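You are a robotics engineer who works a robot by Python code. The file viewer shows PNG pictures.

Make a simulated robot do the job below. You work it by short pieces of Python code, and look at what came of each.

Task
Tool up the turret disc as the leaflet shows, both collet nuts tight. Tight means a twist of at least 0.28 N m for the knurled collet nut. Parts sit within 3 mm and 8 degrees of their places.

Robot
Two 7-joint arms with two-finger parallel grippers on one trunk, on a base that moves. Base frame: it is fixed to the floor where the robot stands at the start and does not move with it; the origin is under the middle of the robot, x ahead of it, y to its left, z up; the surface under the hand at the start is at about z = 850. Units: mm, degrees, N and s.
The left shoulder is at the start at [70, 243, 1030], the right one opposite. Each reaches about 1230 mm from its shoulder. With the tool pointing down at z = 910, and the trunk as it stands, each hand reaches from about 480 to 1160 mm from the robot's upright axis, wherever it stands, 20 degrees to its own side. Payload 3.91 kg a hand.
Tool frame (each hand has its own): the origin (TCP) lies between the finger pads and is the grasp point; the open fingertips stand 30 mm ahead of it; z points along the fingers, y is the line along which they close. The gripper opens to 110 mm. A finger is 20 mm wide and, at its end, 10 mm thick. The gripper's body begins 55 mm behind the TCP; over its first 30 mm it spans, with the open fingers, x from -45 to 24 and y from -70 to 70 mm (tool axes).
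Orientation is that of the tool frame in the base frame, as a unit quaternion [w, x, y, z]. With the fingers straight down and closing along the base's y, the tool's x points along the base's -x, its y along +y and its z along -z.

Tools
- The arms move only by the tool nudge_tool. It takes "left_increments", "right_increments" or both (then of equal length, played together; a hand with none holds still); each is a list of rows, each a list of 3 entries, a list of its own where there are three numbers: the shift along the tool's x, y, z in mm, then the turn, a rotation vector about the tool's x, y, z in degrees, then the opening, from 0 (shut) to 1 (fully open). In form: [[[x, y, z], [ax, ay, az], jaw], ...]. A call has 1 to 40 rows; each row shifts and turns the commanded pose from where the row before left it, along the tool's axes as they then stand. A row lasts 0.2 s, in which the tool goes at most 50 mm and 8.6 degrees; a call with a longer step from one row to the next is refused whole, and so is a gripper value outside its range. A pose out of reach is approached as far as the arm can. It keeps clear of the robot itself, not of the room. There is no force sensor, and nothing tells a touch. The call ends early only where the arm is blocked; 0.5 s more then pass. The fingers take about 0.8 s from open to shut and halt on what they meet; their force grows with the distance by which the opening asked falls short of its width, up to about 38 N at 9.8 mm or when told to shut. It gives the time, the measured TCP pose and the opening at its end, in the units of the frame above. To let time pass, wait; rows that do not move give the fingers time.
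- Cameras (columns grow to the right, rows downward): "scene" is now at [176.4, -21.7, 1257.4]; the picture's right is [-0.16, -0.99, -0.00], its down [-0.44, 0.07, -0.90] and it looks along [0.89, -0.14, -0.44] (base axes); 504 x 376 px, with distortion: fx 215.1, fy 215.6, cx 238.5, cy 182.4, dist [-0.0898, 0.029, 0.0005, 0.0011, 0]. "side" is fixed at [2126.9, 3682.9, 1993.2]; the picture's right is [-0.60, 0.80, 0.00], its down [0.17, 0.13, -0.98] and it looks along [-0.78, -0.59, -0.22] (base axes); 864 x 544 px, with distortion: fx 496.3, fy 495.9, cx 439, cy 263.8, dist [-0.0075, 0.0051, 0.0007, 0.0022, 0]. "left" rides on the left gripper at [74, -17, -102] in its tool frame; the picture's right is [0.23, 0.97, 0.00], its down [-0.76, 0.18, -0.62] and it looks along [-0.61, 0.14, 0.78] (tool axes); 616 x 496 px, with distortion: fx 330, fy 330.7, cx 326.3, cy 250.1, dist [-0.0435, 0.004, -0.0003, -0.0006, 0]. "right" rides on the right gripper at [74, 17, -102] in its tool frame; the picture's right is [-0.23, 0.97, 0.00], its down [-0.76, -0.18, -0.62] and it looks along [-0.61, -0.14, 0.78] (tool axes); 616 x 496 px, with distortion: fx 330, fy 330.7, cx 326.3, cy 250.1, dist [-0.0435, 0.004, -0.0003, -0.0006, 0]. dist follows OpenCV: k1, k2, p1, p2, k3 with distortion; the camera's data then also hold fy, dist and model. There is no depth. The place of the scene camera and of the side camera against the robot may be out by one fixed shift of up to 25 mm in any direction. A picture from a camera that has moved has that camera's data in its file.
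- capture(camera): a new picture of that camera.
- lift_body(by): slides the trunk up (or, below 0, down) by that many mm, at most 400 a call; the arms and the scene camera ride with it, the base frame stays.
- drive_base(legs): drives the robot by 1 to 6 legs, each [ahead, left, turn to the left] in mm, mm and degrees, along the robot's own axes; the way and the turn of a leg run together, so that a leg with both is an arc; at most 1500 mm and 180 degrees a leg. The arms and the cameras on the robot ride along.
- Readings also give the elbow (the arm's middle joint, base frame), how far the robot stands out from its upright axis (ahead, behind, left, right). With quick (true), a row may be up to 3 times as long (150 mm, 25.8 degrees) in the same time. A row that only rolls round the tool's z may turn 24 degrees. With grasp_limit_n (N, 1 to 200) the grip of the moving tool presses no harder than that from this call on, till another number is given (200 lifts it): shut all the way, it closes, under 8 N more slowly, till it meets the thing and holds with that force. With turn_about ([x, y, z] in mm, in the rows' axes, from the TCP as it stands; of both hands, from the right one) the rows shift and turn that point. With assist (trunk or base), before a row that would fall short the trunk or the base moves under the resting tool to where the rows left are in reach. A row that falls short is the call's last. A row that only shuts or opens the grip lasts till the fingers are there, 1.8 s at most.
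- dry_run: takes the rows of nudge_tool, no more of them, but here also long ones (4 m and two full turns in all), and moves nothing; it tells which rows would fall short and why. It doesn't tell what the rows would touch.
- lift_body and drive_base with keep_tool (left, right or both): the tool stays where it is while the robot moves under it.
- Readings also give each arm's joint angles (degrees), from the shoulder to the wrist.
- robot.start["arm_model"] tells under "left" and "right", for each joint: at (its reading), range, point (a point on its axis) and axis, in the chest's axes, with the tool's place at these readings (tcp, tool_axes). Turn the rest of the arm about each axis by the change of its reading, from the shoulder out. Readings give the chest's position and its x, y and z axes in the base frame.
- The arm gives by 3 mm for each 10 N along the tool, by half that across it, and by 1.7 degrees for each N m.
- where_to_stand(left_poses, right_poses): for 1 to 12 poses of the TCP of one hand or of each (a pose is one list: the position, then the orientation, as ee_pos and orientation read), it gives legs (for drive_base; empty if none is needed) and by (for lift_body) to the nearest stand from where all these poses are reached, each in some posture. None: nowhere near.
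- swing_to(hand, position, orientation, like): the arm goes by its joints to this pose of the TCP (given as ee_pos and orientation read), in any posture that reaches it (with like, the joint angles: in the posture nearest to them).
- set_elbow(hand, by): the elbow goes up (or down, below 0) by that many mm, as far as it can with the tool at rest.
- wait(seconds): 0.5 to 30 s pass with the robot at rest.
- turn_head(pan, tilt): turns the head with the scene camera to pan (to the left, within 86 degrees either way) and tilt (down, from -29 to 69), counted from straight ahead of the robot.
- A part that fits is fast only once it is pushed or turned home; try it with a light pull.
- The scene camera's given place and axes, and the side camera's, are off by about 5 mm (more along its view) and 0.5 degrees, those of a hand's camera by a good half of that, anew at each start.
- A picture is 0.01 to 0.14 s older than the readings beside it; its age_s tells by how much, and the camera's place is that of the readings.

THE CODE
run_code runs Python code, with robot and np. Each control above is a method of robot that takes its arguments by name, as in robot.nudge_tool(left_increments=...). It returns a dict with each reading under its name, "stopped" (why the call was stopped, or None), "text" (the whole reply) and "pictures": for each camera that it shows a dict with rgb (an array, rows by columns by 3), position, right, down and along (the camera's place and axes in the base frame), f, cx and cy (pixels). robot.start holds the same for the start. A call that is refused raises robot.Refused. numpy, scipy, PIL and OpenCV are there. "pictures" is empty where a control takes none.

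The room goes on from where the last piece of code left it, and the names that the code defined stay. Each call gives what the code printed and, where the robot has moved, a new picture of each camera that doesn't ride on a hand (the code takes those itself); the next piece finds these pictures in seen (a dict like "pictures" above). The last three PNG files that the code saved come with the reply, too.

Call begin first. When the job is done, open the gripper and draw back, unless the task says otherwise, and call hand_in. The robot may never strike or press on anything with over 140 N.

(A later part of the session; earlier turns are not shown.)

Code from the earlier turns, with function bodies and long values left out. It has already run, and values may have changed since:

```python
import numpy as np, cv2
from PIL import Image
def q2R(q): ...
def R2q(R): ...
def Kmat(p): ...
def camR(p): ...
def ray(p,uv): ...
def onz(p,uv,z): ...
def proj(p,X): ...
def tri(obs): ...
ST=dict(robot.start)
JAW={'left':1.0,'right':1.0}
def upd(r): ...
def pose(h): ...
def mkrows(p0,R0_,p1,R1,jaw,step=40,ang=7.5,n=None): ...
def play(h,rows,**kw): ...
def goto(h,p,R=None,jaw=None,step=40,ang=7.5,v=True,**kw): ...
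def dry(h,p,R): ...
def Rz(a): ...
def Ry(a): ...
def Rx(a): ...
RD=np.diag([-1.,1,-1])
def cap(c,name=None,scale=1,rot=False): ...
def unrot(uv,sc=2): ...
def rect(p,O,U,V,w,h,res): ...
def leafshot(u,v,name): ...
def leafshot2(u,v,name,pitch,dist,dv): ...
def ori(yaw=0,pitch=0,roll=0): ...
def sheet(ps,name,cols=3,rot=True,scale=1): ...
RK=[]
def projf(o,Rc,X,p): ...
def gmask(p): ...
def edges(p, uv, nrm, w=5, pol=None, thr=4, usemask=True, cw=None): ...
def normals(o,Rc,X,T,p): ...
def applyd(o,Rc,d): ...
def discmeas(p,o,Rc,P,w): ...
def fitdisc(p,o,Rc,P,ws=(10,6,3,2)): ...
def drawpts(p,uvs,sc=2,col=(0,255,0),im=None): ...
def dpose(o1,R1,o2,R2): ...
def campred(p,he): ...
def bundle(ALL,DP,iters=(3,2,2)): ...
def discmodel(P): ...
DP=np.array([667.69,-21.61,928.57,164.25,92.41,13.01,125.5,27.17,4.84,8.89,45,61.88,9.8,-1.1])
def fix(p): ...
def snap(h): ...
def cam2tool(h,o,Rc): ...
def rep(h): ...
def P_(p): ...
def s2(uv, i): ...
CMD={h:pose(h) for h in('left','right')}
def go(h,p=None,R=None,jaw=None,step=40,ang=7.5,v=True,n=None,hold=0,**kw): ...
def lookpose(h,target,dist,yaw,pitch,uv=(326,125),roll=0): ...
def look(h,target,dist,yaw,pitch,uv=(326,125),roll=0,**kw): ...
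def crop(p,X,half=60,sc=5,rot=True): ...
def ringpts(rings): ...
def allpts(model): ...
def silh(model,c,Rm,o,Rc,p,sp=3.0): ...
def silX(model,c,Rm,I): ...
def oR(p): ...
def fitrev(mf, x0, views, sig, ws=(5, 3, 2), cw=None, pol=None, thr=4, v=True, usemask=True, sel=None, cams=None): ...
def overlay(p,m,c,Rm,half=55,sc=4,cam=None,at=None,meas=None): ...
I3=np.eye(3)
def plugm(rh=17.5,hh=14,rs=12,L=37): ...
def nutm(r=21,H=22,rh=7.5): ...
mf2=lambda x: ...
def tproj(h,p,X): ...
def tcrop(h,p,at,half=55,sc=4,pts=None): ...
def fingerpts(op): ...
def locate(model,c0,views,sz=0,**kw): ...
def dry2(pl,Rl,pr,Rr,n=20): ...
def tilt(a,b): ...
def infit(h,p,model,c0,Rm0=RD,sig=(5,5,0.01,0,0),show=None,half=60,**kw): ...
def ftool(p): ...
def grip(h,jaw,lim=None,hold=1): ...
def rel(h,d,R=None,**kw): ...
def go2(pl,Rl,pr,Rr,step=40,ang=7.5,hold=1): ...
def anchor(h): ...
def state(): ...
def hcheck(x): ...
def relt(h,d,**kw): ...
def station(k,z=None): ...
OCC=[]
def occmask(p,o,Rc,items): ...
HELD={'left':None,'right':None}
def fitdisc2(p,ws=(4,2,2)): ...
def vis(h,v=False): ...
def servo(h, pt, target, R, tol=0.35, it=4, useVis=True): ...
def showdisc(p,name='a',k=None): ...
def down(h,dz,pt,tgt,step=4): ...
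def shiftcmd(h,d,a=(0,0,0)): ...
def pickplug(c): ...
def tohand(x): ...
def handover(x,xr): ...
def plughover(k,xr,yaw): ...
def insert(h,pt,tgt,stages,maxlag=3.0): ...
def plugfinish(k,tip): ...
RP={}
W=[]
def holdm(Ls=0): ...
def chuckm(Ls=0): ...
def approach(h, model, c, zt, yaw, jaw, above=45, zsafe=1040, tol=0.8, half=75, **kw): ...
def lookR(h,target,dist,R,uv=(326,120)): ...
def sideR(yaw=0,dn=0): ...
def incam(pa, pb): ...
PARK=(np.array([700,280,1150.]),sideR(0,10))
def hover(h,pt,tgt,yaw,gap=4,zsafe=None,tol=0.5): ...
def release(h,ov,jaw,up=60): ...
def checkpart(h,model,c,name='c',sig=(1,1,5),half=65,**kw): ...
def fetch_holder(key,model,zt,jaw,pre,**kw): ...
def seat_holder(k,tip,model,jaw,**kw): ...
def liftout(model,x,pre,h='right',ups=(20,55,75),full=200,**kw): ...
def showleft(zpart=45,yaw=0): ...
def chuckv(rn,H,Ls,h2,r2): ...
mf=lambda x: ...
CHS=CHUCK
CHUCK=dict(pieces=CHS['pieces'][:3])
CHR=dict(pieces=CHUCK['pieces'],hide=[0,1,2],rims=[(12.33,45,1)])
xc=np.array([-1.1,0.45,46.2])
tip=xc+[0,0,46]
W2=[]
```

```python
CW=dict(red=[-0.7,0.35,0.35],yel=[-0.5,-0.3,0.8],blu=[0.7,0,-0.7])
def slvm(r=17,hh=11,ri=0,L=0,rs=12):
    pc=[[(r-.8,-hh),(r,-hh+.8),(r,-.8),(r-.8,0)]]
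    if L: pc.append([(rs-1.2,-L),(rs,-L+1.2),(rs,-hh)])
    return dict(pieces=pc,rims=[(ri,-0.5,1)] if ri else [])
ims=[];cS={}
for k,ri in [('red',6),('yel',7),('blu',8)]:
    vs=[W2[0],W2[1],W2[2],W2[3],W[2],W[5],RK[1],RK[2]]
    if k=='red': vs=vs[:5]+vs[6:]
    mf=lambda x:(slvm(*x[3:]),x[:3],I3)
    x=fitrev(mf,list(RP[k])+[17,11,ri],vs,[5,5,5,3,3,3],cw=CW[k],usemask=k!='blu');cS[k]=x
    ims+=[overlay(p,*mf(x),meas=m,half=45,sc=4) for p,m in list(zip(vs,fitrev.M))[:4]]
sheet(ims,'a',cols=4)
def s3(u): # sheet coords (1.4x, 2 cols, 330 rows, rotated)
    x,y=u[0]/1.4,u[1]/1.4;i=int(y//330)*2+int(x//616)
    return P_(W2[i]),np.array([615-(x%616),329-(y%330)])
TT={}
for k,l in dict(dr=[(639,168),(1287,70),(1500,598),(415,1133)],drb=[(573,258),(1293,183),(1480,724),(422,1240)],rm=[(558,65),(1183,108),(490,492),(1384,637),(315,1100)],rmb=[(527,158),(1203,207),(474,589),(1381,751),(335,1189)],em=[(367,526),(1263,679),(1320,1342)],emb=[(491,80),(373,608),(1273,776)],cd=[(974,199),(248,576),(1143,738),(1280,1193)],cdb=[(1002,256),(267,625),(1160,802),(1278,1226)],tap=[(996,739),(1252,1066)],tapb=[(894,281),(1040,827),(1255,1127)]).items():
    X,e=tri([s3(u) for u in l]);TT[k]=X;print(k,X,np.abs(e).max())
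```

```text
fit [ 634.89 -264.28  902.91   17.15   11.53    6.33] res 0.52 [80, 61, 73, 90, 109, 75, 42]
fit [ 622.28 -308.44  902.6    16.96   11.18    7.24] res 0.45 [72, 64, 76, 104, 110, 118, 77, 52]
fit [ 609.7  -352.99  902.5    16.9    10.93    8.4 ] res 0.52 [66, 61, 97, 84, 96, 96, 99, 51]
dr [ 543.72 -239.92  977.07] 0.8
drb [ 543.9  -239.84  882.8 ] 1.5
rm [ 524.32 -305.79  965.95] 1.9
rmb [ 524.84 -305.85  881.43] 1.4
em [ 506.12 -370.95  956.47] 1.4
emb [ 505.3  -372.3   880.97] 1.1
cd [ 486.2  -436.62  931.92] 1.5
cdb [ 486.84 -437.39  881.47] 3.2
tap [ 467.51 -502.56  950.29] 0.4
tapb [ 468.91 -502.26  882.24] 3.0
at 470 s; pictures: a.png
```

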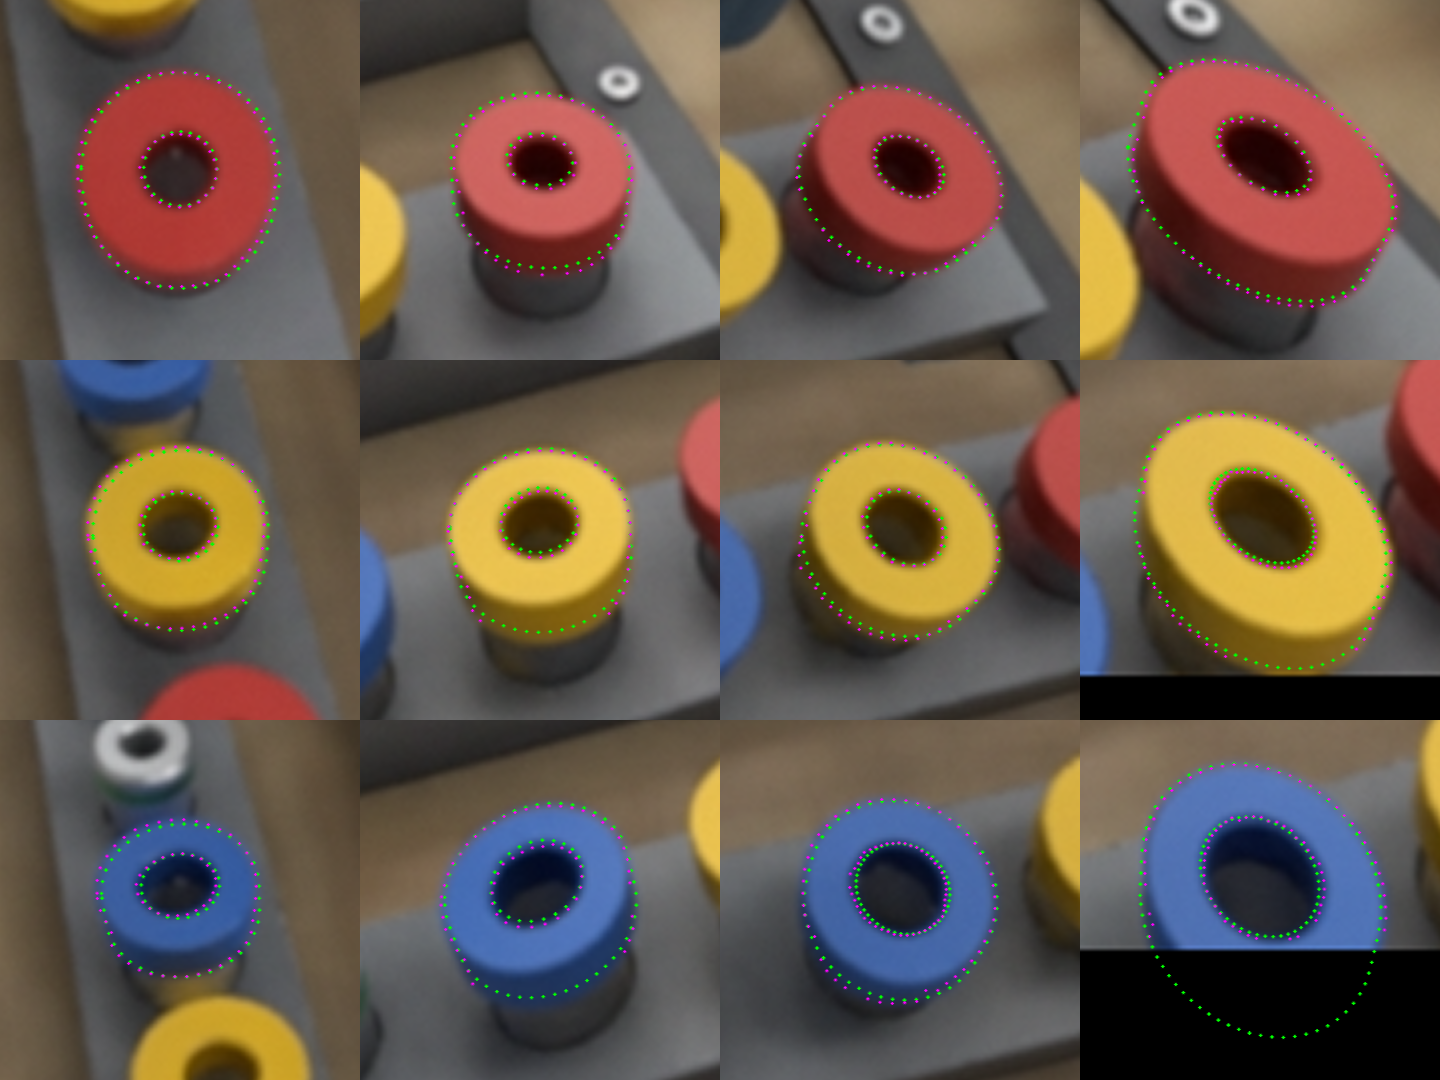

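```python
shiftcmd('right',[1.2,-1.2,1.5])
SL={k:slvm(17,12,cS[k][5]) for k in cS}
noside=lambda L,uv,p:np.abs(L[:,1])<11
go('right',[560,-380,1075],ori(-106),v=False)
x=approach('right',SL['blu'],np.r_[cS['blu'][:2],902.7],17.3,-106,0.5,cw=CW['blu'],usemask=False,sel=noside);state()
```

```text
fit [-2.61  0.27 62.7   0.    0.  ] res 0.34 [77]
fit [ 2.87  0.24 17.23  0.    0.  ] res 0.34 [84]
  part in base [ 609.6  -353.63  902.7 ] tilt [-0.09  0.02 -0.05]
fit [ 0.09  0.39 17.25  0.    0.  ] res 0.45 [84]
  part in base [ 609.98 -352.76  902.7 ] tilt [-0.08 -0.03 -0.01]
L [68.2, 70.5, -66.7, 109.5, -22.2, 54.6, -77.0] [272.8, 741.9, 1152.5] R [80.4, 69.9, -91.7, 124.3, -99.2, 82.9, -18.9] [289.6, -736.3, 1178.0] chest [8.9, 0.5, 1217.7]
at 476 s; pictures: scene, side, a.png
```

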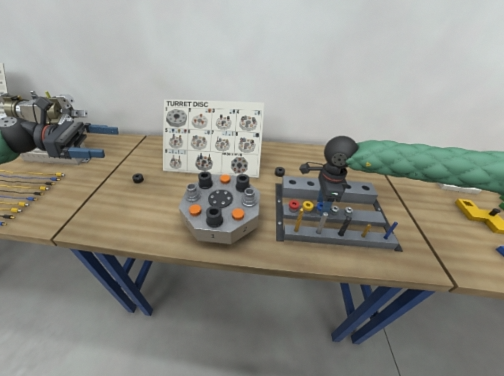

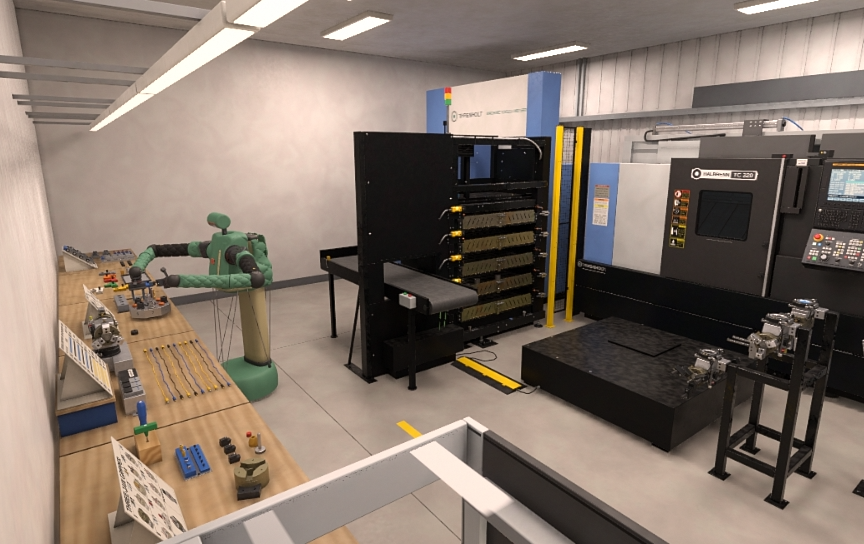

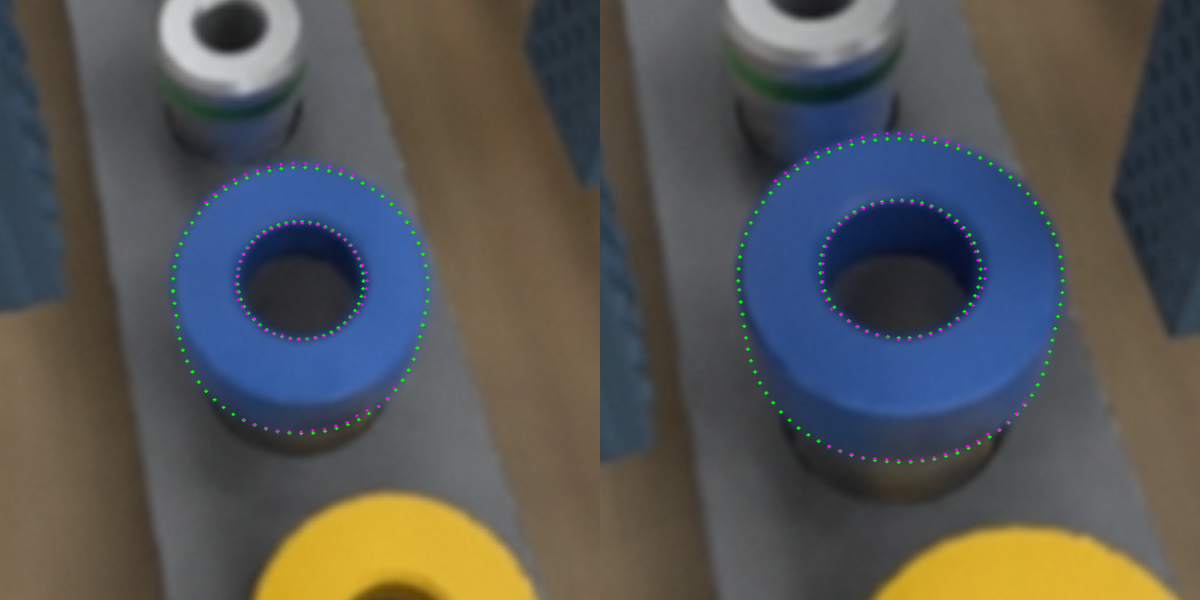

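```python
x,x2=liftout(SL['blu'],x,0.4,ups=(15,40,110),cw=CW['blu'],usemask=False,sel=noside)
pl,pr=showleft(zpart=35)
cl=incam(pl,pr)
mf=lambda x:(slvm(17,x[5],0,x[6],x[7]),x[:3],tilt(x[3],x[4])@RD)
xs=fitrev(mf,[0,0.4,18,0,0,12,44,12],[pl],[3,0.3,3,0.3,3,3,8,2],cams=[cl],ws=(8,4,2),usemask=False,sel=lambda L,uv,p:(np.abs(L[:,0])>11)|(L[:,2]<-14))
Image.fromarray(overlay(pl,*mf(xs),cam=cl,half=70,sc=5,meas=fitrev.M[0])[::-1,::-1]).save('a.png')
go('left',*PARK,v=False)
```

```text
right opening 43.6 err [ 0.13  0.52 -0.4 ]
right opening 33.6 err [-0.17  0.12  0.1 ]
right opening 33.3 err [-0.27 -0.18  0.1 ]
fit [-0.02  0.37 17.25  0.    0.  ] res 0.44 [81]
fit [-0.33  0.36 17.8   0.    0.  ] res 0.36 [84]
fit [-0.09  0.31 19.04  0.02 -0.07 11.84 44.33 12.3 ] res 0.13 [68]
at 490 s; pictures: scene, side, b.png, a.png
```

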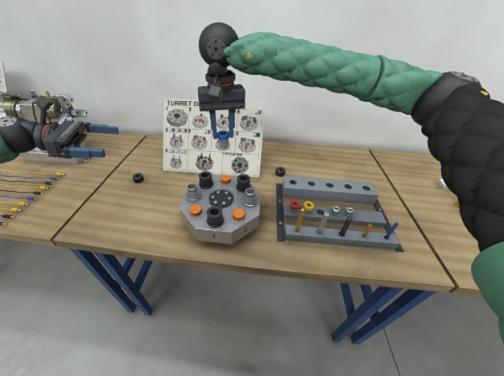

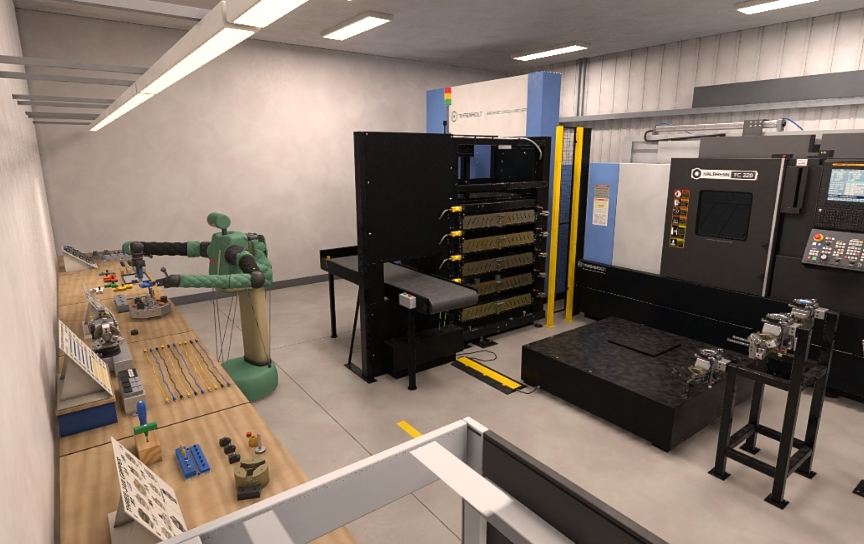

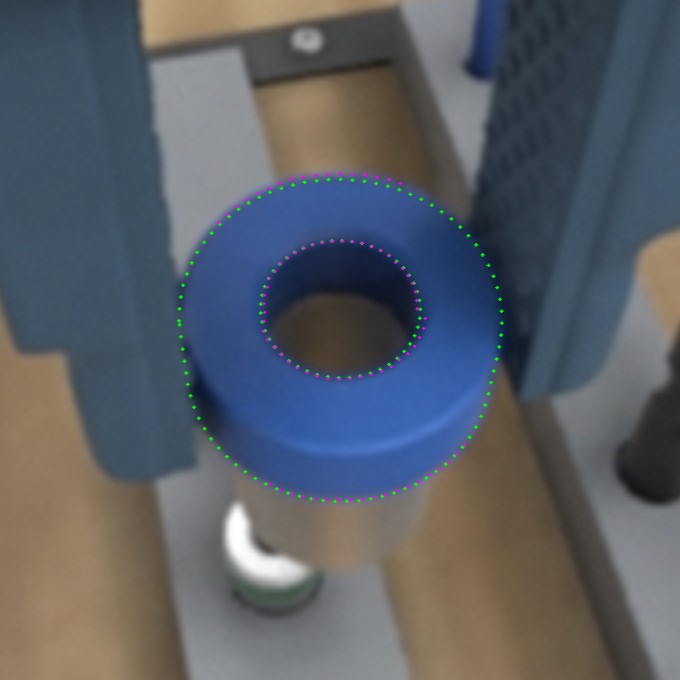

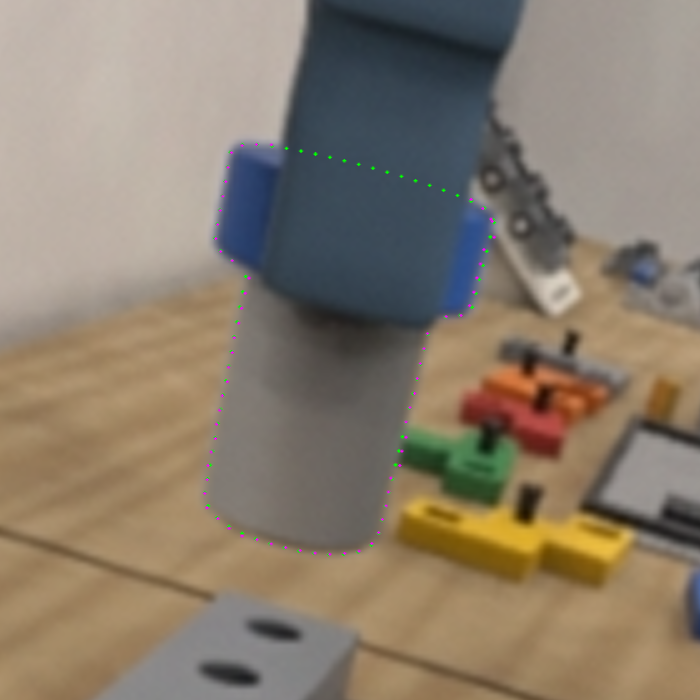

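```python
SLS=slvm(17,12,0,44,12.2)
xc=np.array([-0.2,0.37,17.6]);HELD['right']=(SLS,xc,RD);tip=xc+[0,0,44]
tg=station(6,DP[2]+42)+[-0.15,-0.2,0]
p=hover('right',tip,tg,-106,tol=0.6)
e,ov,p=insert('right',tip,tg,(5,4,5,10,8,4,2,2,2,2))
showdisc(p,'b')
```

```text
servo err [ 0.46  0.22 -0.18] [ 0.01 -0.01 -0.09]
L [68.8, 70.7, -67.2, 110.3, -22.1, 53.9, -76.8] [270.2, 741.3, 1156.4] R [92.2, 26.8, -91.0, 101.6, -88.6, 89.3, 0.8] [568.5, -452.1, 1237.7] chest [12.5, 2.6, 1217.9]
down 5 pt-tgt [-0.84 -1.04 -1.45] lag [-1.35  0.04  0.01] tilt [-0.05 -0.    0.1 ] 33.3
down 4 pt-tgt [-1.01 -0.2  -4.82] lag [-1.7   0.8   0.64] tilt [ 0.02 -0.17  0.13] 33.3
down 5 pt-tgt [ -0.81  -0.45 -10.4 ] lag [-1.29  0.54  0.06] tilt [0.03 0.02 0.09] 33.3
down 10 pt-tgt [  0.05  -0.07 -19.8 ] lag [-0.45  0.97  0.66] tilt [-0.01  0.    0.06] 33.3
down 8 pt-tgt [  0.02  -0.54 -27.86] lag [-0.42  0.51  0.6 ] tilt [-0.02  0.06  0.06] 33.3
down 4 pt-tgt [ -0.36  -0.9  -32.2 ] lag [-0.87  0.05  0.26] tilt [ 0.08 -0.01  0.04] 33.3
down 2 pt-tgt [ -0.26  -0.94 -32.44] lag [-0.7   0.05  2.02] tilt [ 0.03  0.06 -0.04] 33.3
down 2 pt-tgt [ -0.22  -0.96 -32.6 ] lag [-0.71  0.08  3.86] tilt [-0.01  0.01 -0.04] 33.2
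contact, overtravel 3.2
at 503 s; pictures: scene, side, a.png, b.png
```

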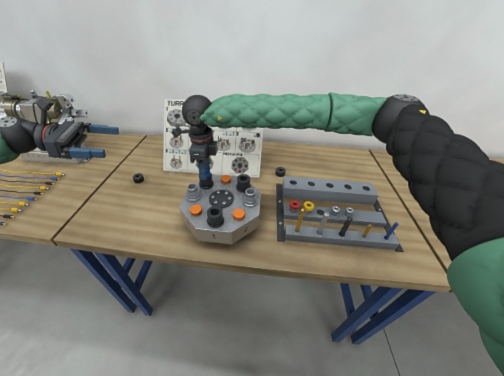

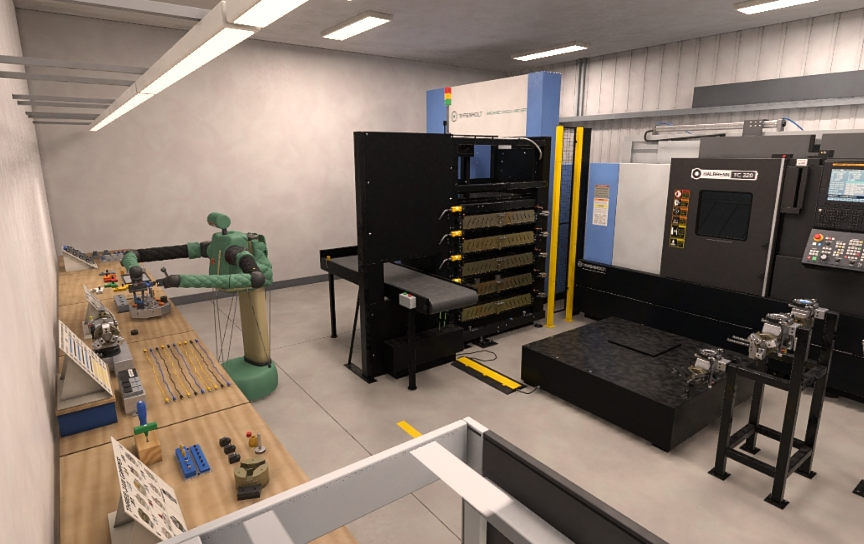

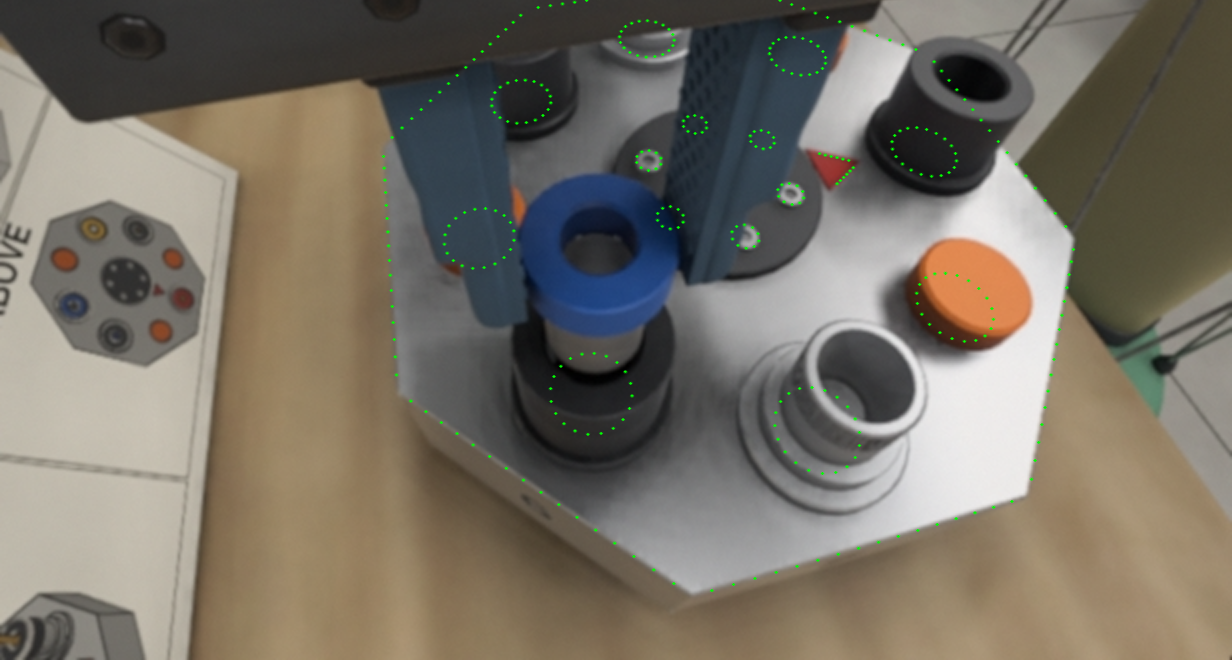

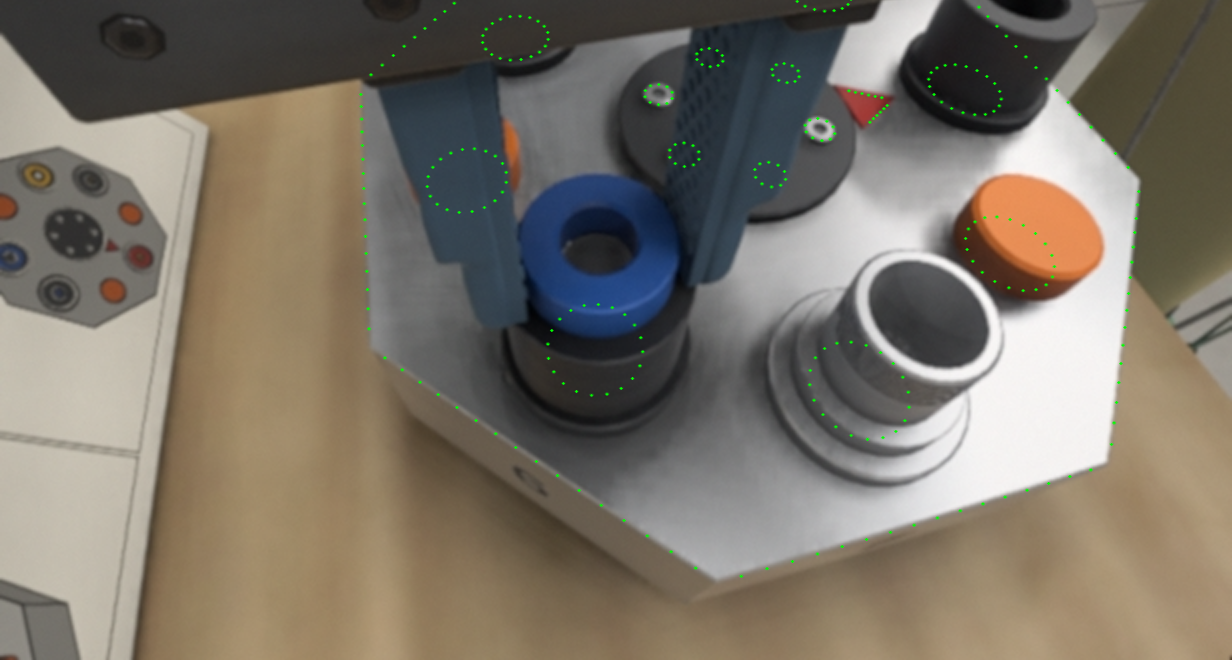

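```python
release('right',ov,0.45);OCC.append((SLS,station(6,DP[2]+54),I3))
SLP={}
SLP[6]=checkpart('right',SL['blu'],station(6,DP[2]+54),cw=CW['blu'],usemask=False)
def do_sleeve(key,k,yaw):
    go('right',np.r_[CMD['right'][0][:2],1085],v=False)
    go('right',np.r_[cS[key][:2],1085],ori(-106),jaw=0.5,v=False)
    x=approach('right',SL[key],np.r_[cS[key][:2],902.7],17.3,-106,0.5,cw=CW[key])
    x,x2=liftout(SL[key],x,0.4,ups=(15,40,120),cw=CW[key])
    assert np.linalg.norm(x-x2)<2.5 and ST['right_opening']>30
    xc=(2*x+x2)/3;HELD['right']=(SLS,xc,RD);tip=xc+[0,0,44]
    tg=station(k,DP[2]+42)
    p=hover('right',tip,tg,yaw,tol=0.6)
    e,ov,p=insert('right',tip,tg,(5,4,5,10,8,4,2,2,2,2))
    assert e[2]<-30.5
    release('right',ov,0.45);OCC.append((SLS,station(k,DP[2]+54),I3))
    SLP[k]=checkpart('right',SL[key],station(k,DP[2]+54),cw=CW[key])
do_sleeve('yel',4,-106)
```

```text
right opening 49.2 err [-1.27 -1.31  0.46]
vis [ 748.05   22.86 1058.9 ] res 0.17 97 [-0.11 -0.44 -0.03  0.03  0.   -0.01]
fit [747.84  23.08 983.22] res 0.23 [115]
offset from place [-0.47 -0.47  0.65]
fit [ 0.77  0.59 61.77  0.    0.  ] res 0.24 [119]
fit [-0.43  0.74 18.26  0.    0.  ] res 0.2 [130]
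  part in base [ 622.3  -308.52  902.7 ] tilt [-0.08 -0.07  0.05]
right opening 44.1 err [-1.46 -0.04 -0.03]
right opening 33.6 err [-0.36 -0.54 -0.43]
right opening 33.6 err [-0.46 -0.64 -0.43]
fit [-0.12  0.29 18.26  0.    0.  ] res 0.25 [114]
fit [ 0.29  0.4  17.4   0.    0.  ] res 0.32 [116]
 servo err [ 0.78  0.06 -0.15] [-0.07  0.1  -0.14]
 servo err [-0.11 -0.02 -0.51] [-0.12  0.12 -0.15]
L [68.2, 70.7, -66.6, 110.1, -22.2, 54.1, -76.8] [269.0, 742.5, 1153.3] R [90.7, 40.5, -89.2, 111.7, -89.5, 90.6, -2.9] [507.3, -568.0, 1223.6] chest [10.8, 1.4, 1219.2]
down 5 pt-tgt [ 0.3   0.3  -0.91] lag [-0.8  -0.41  0.46] tilt [ 0.12 -0.12  0.2 ] 33.6
down 4 pt-tgt [ 0.51  0.22 -5.64] lag [-0.34 -0.43 -0.28] tilt [0.06 0.11 0.2 ] 33.6
down 5 pt-tgt [  0.56   0.21 -10.67] lag [-0.44 -0.53 -0.3 ] tilt [ 0.14 -0.03  0.16] 33.6
down 10 pt-tgt [  0.36   0.47 -20.01] lag [-0.7  -0.08  0.35] tilt [-0.03 -0.09  0.2 ] 33.6
down 8 pt-tgt [  0.31   0.37 -29.1 ] lag [-0.75 -0.28 -0.73] tilt [ 0.06 -0.09  0.17] 33.6
down 4 pt-tgt [  0.14   0.3  -31.67] lag [-1.   -0.11  0.7 ] tilt [-0.17 -0.16  0.06] 33.6
down 2 pt-tgt [  0.69   1.08 -31.99] lag [-0.24  0.47  2.37] tilt [0.02 0.03 0.16] 33.6
down 2 pt-tgt [  0.69   1.06 -32.12] lag [-0.23  0.36  4.24] tilt [0.1  0.04 0.17] 33.6
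contact, overtravel 3.4
right opening 49.3 err [-0.2   0.67  1.14]
vis [ 713.11 -101.76 1058.98] res 0.18 101 [ 0.05 -0.4   0.38  0.    0.01  0.01]
fit [ 713.47 -101.58  983.33] res 0.19 [115]
offset from place [0.62 0.66 0.76]
at 533 s; pictures: scene, side, b.png, a.png, c.png
```

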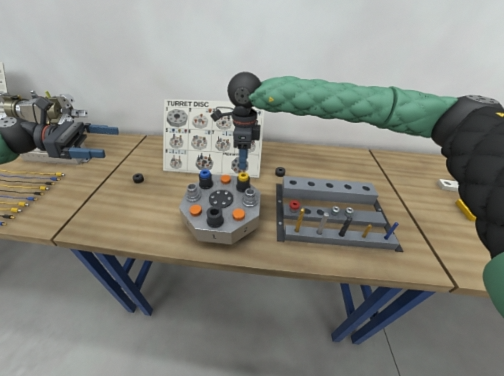

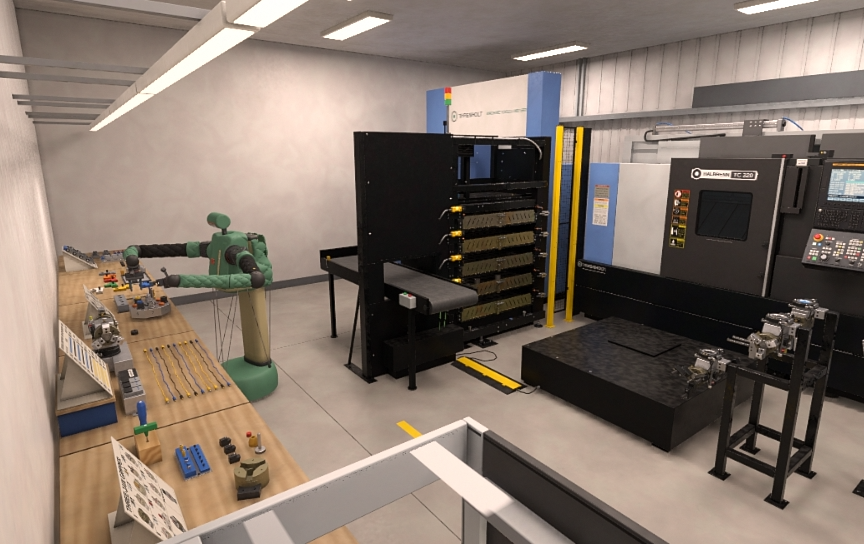

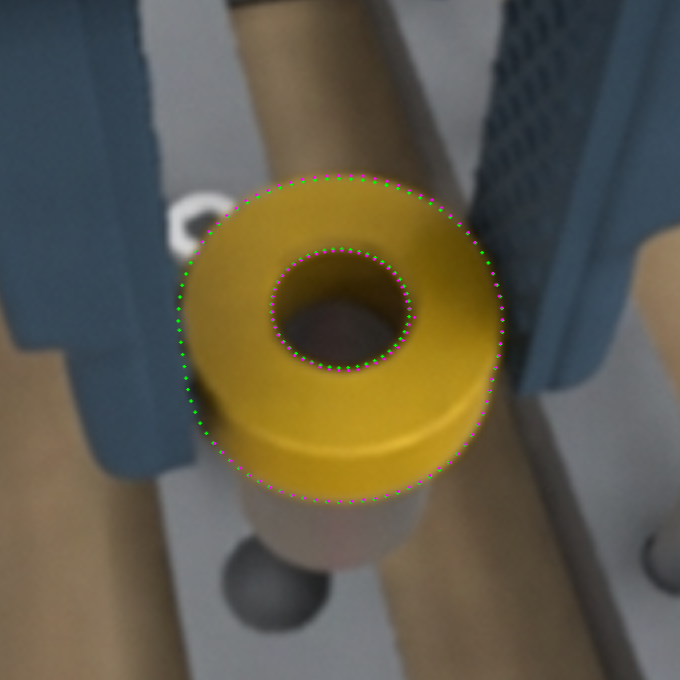

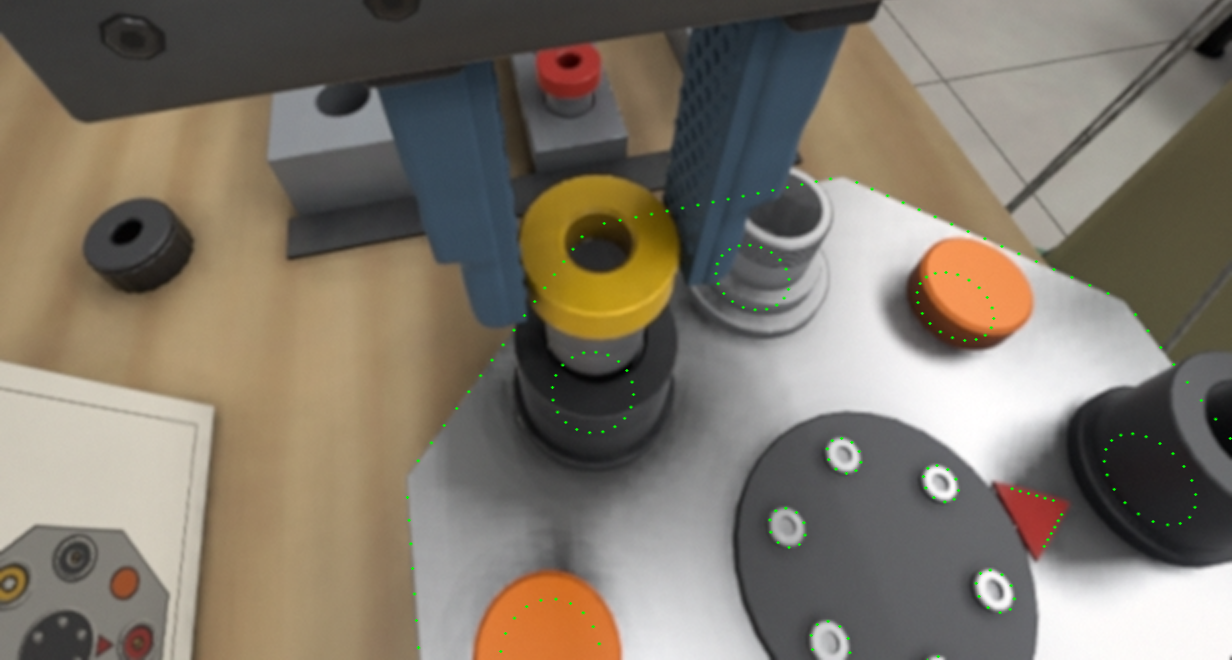

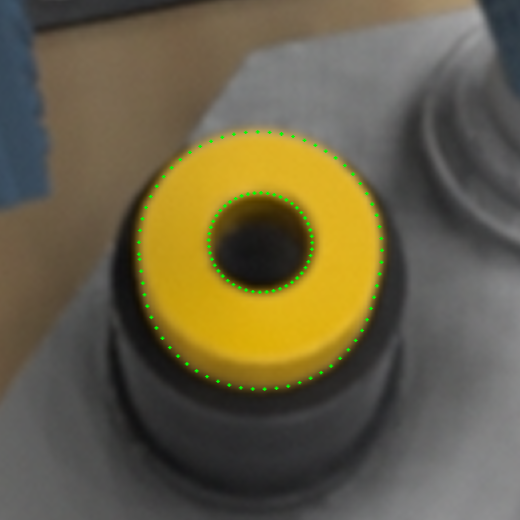

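```python
do_sleeve('red',1,-16)
```

```text
fit [ 1.1   0.14 62.48  0.    0.  ] res 0.34 [119]
fit [-0.26  0.41 17.37  0.    0.  ] res 0.37 [133]
  part in base [ 635.36 -263.98  902.7 ] tilt [-0.13 -0.17  0.25]
right opening 44.3 err [ 0.27 -0.94 -0.12]
right opening 33.8 err [-0.03  0.26  0.88]
right opening 33.4 err [-0.03  0.26  0.88]
fit [-0.6   0.61 17.37  0.    0.  ] res 0.53 [112]
fit [-0.84  0.34 18.    0.    0.  ] res 0.48 [106]
 servo err [-0.27 -0.14  1.13] [-0.4  -0.09 -0.01]
 servo err [-0.38 -0.05 -0.14] [ 0.27  0.26 -0.01]
L [68.2, 70.6, -66.3, 110.2, -22.4, 54.1, -76.3] [272.5, 739.8, 1149.4] R [88.0, 32.0, -85.9, 124.2, -90.5, 93.6, -71.9] [548.3, -498.4, 1201.6] chest [11.0, 2.2, 1215.5]
down 5 pt-tgt [ 0.29  0.38 -0.4 ] lag [-0.9  0.   0.7] tilt [ 0.14 -0.12 -0.05] 33.6
down 4 pt-tgt [ 0.72  0.18 -4.56] lag [-0.32 -0.13  0.54] tilt [0.07 0.02 0.02] 33.6
down 5 pt-tgt [ 0.73  0.21 -9.33] lag [-0.4  -0.17  0.77] tilt [ 0.14 -0.07 -0.03] 33.6
down 10 pt-tgt [  0.64   0.44 -19.19] lag [-0.52  0.08  0.91] tilt [ 0.11 -0.08 -0.01] 33.6
down 8 pt-tgt [  0.57   0.51 -27.86] lag [-0.61  0.15  0.24] tilt [ 0.12 -0.11  0.02] 33.6
down 4 pt-tgt [  0.43   0.67 -31.07] lag [-0.77  0.29  1.03] tilt [ 0.14 -0.12  0.  ] 33.6
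down 2 pt-tgt [  0.4    0.67 -31.16] lag [-0.56  0.34  2.94] tilt [0.09 0.1  0.05] 33.6
down 2 pt-tgt [  0.58   0.72 -31.21] lag [-0.47  0.4   4.89] tilt [0.08 0.02 0.06] 33.6
contact, overtravel 4.7
right opening 49.3 err [-0.92 -0.82  0.28]
vis [ 579.01    3.6  1060.93] res 0.14 121 [-0.06  0.74 -0.11 -0.03  0.    0.  ]
fit [579.26   4.38 983.7 ] res 0.21 [91]
offset from place [0.51 0.9  1.13]
at 560 s; pictures: scene, side, b.png, a.png, c.png
```

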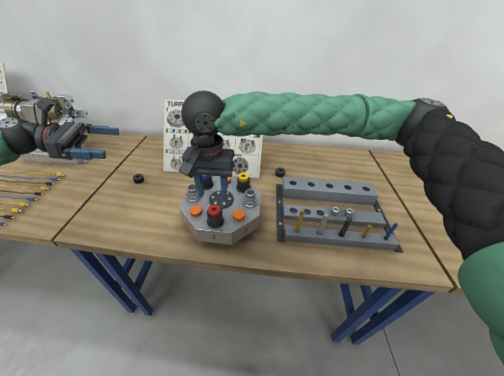

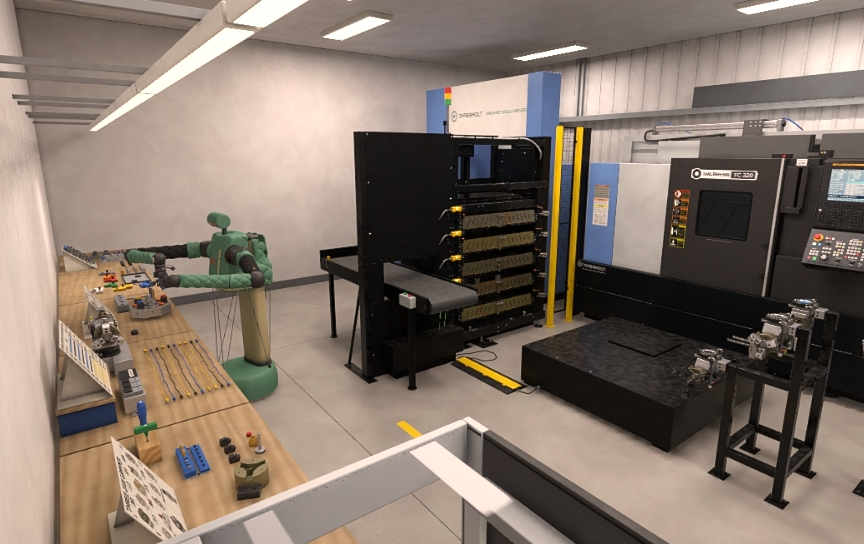

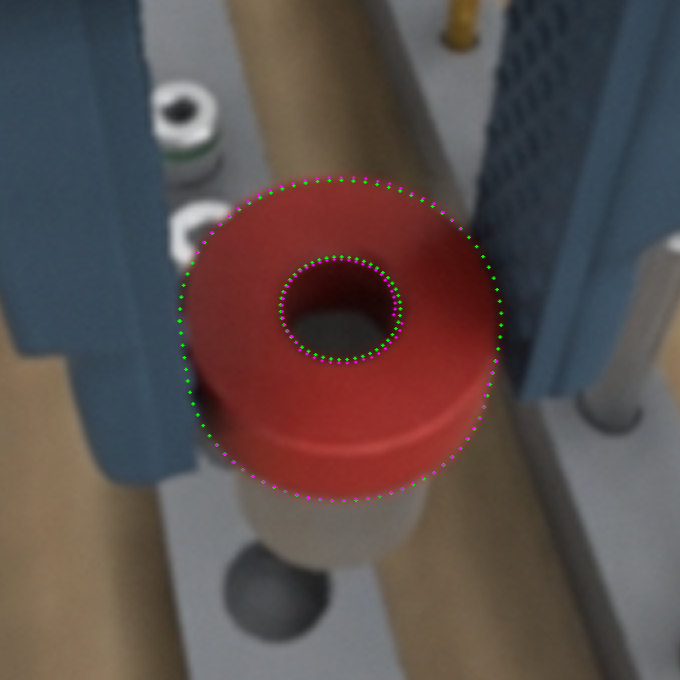

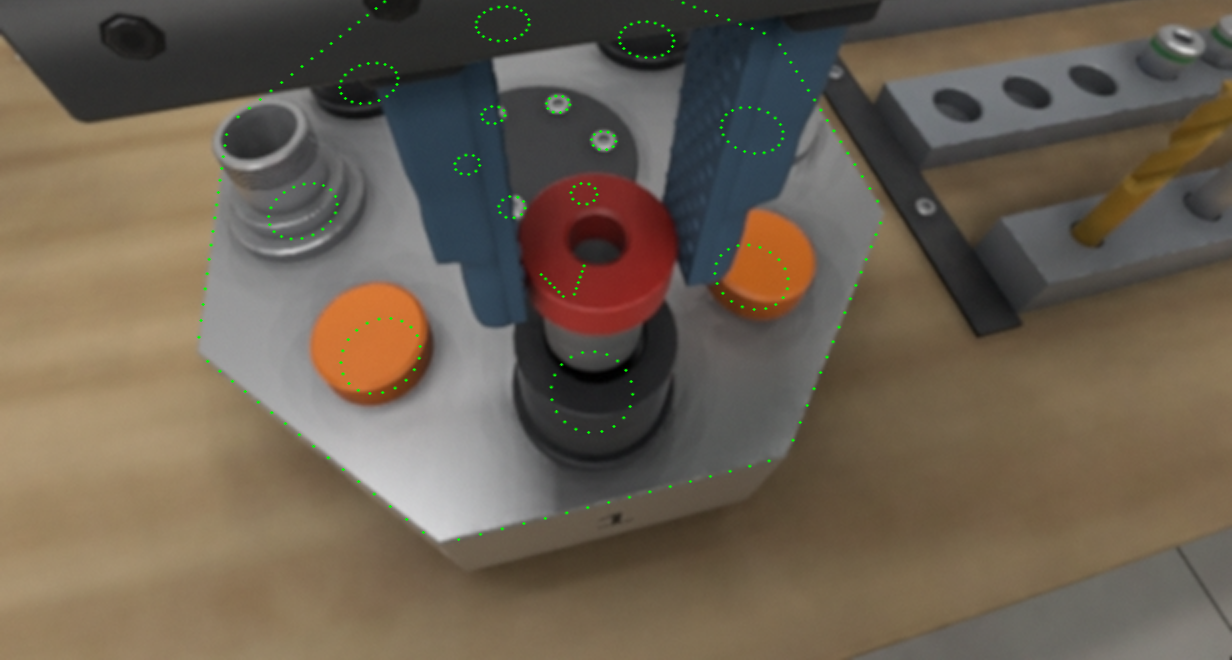

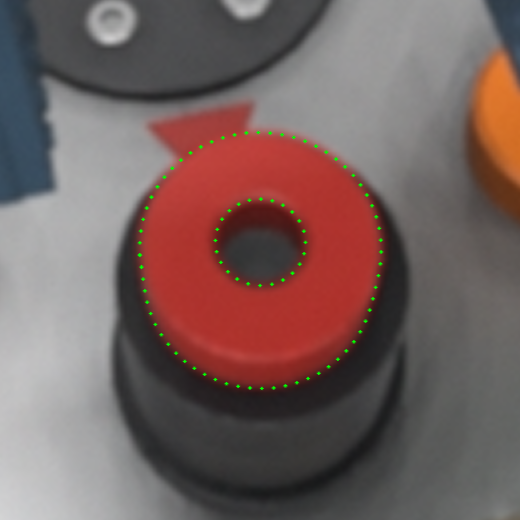

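```python
ims=[];cK={}
for k in('k1','k2'):
    vs=[W2[1],W2[2],W[3],W[5],RK[1],RK[2],W2[4]]
    mf=lambda x:(dict(pieces=[[(12,-5),(12,0)]],hide=[0],rims=[(x[3],0,1)]),x[:3],I3)
    x=fitrev(mf,list(RP[k])+[5],vs,[5,5,5,3],ws=(3,2,2));cK[k]=x
    ims+=[overlay(p,*mf(x),half=32,sc=6) for p,m in list(zip(vs,fitrev.M))[:4]]
sheet(ims,'a',cols=4)
```

```text
fit [ 596.93 -397.65  895.13    5.39] res 0.51 [10, 16, 17, 16, 16, 10, 12]
fit [ 584.35 -442.76  894.74    5.31] res 0.47 [22, 20, 13, 12, 16, 10, 14]
at 560 s; pictures: a.png
```

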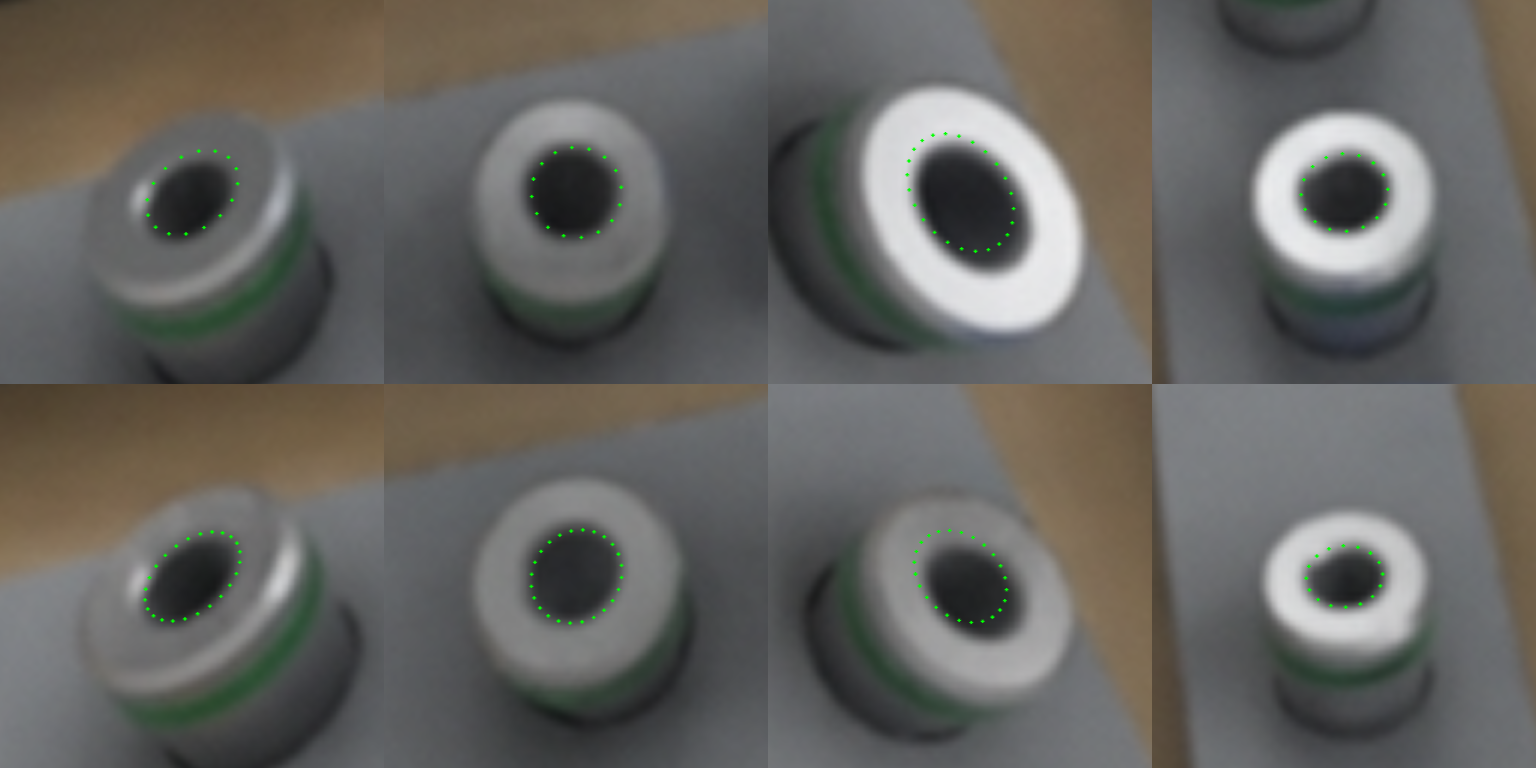

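```python
OCC[-1]=(SLS,station(1,DP[2]+54),I3)
COL=dict(pieces=[[(12,-8),(12,-1),(11,0)]],hide=[0],rims=[(5.3,-0.8,1)])
go('right',np.r_[CMD['right'][0][:2],1085],v=False)
go('right',np.r_[cK['k1'][:2],1085],ori(-106),jaw=0.42,v=False)
x=approach('right',COL,np.r_[cK['k1'][:2],896.3],18,-106,0.42,half=50);state()
```

```text
fit [ 0.51  0.29 63.91  0.    0.  ] res 0.23 [19]
fit [-1.37 -0.77 17.74  0.    0.  ] res 0.24 [43]
  part in base [ 596.73 -398.65  896.3 ] tilt [-0.09 -0.17 -0.05]
L [67.4, 70.4, -65.6, 109.8, -22.6, 54.4, -76.4] [274.0, 739.6, 1151.2] R [73.3, 74.5, -84.5, 124.3, -100.1, 83.4, -23.8] [245.2, -752.3, 1169.9] chest [9.5, 0.0, 1216.1]
at 568 s; pictures: scene, side, a.png
```

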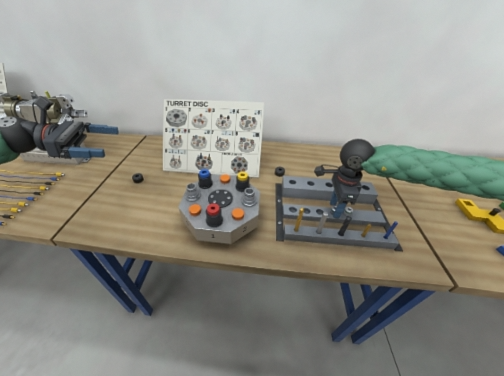

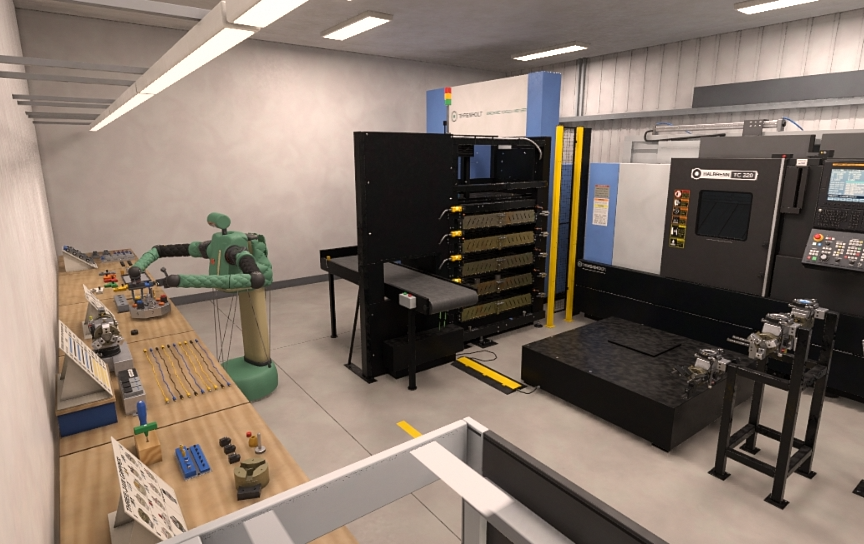

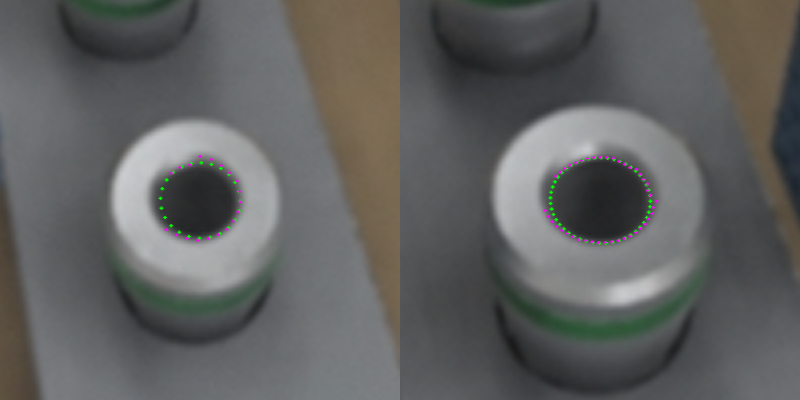

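```python
x,x2=liftout(COL,x,0.3,ups=(15,40,120))
pl,pr=showleft(zpart=35,yaw=0)
cl=incam(pl,pr)
def colm(r=12.3,h=9,L=36,rb=8.5): return dict(pieces=[[(rb-.5,-L),(rb,-L+.5),(r,-h),(r,-3),(r-1.3,0)]])
mf=lambda x:(colm(*x[5:]),x[:3],tilt(x[3],x[4])@RD)
xs=fitrev(mf,[-1,0.4,19,0,0,12.3,9,36,8.5],[pl],[3,0.3,3,0.3,3,2,3,8,2],cams=[cl],ws=(8,4,2))
a=overlay(pl,*mf(xs),cam=cl,half=60,sc=6,meas=fitrev.M[0])[::-1,::-1]
sheet([a,tcrop('right',pr,[0,0,30],60,6)],'a',cols=2)
go('left',*PARK,v=False)
```

```text
right opening 33.3 err [0.15 1.24 0.91]
right opening 23.8 err [ 0.35  1.44 -0.09]
right opening 23.6 err [ 0.15  1.04 -0.09]
fit [-0.88  0.15 17.74  0.    0.  ] res 0.17 [42]
fit [ 0.22  0.62 15.83  0.    0.  ] res 0.26 [43]
fit [-1.32  0.4  18.9  -0.   -0.16 12.12  8.73 37.1   8.35] res 0.12 [30]
at 581 s; pictures: scene, side, b.png, a.png
```

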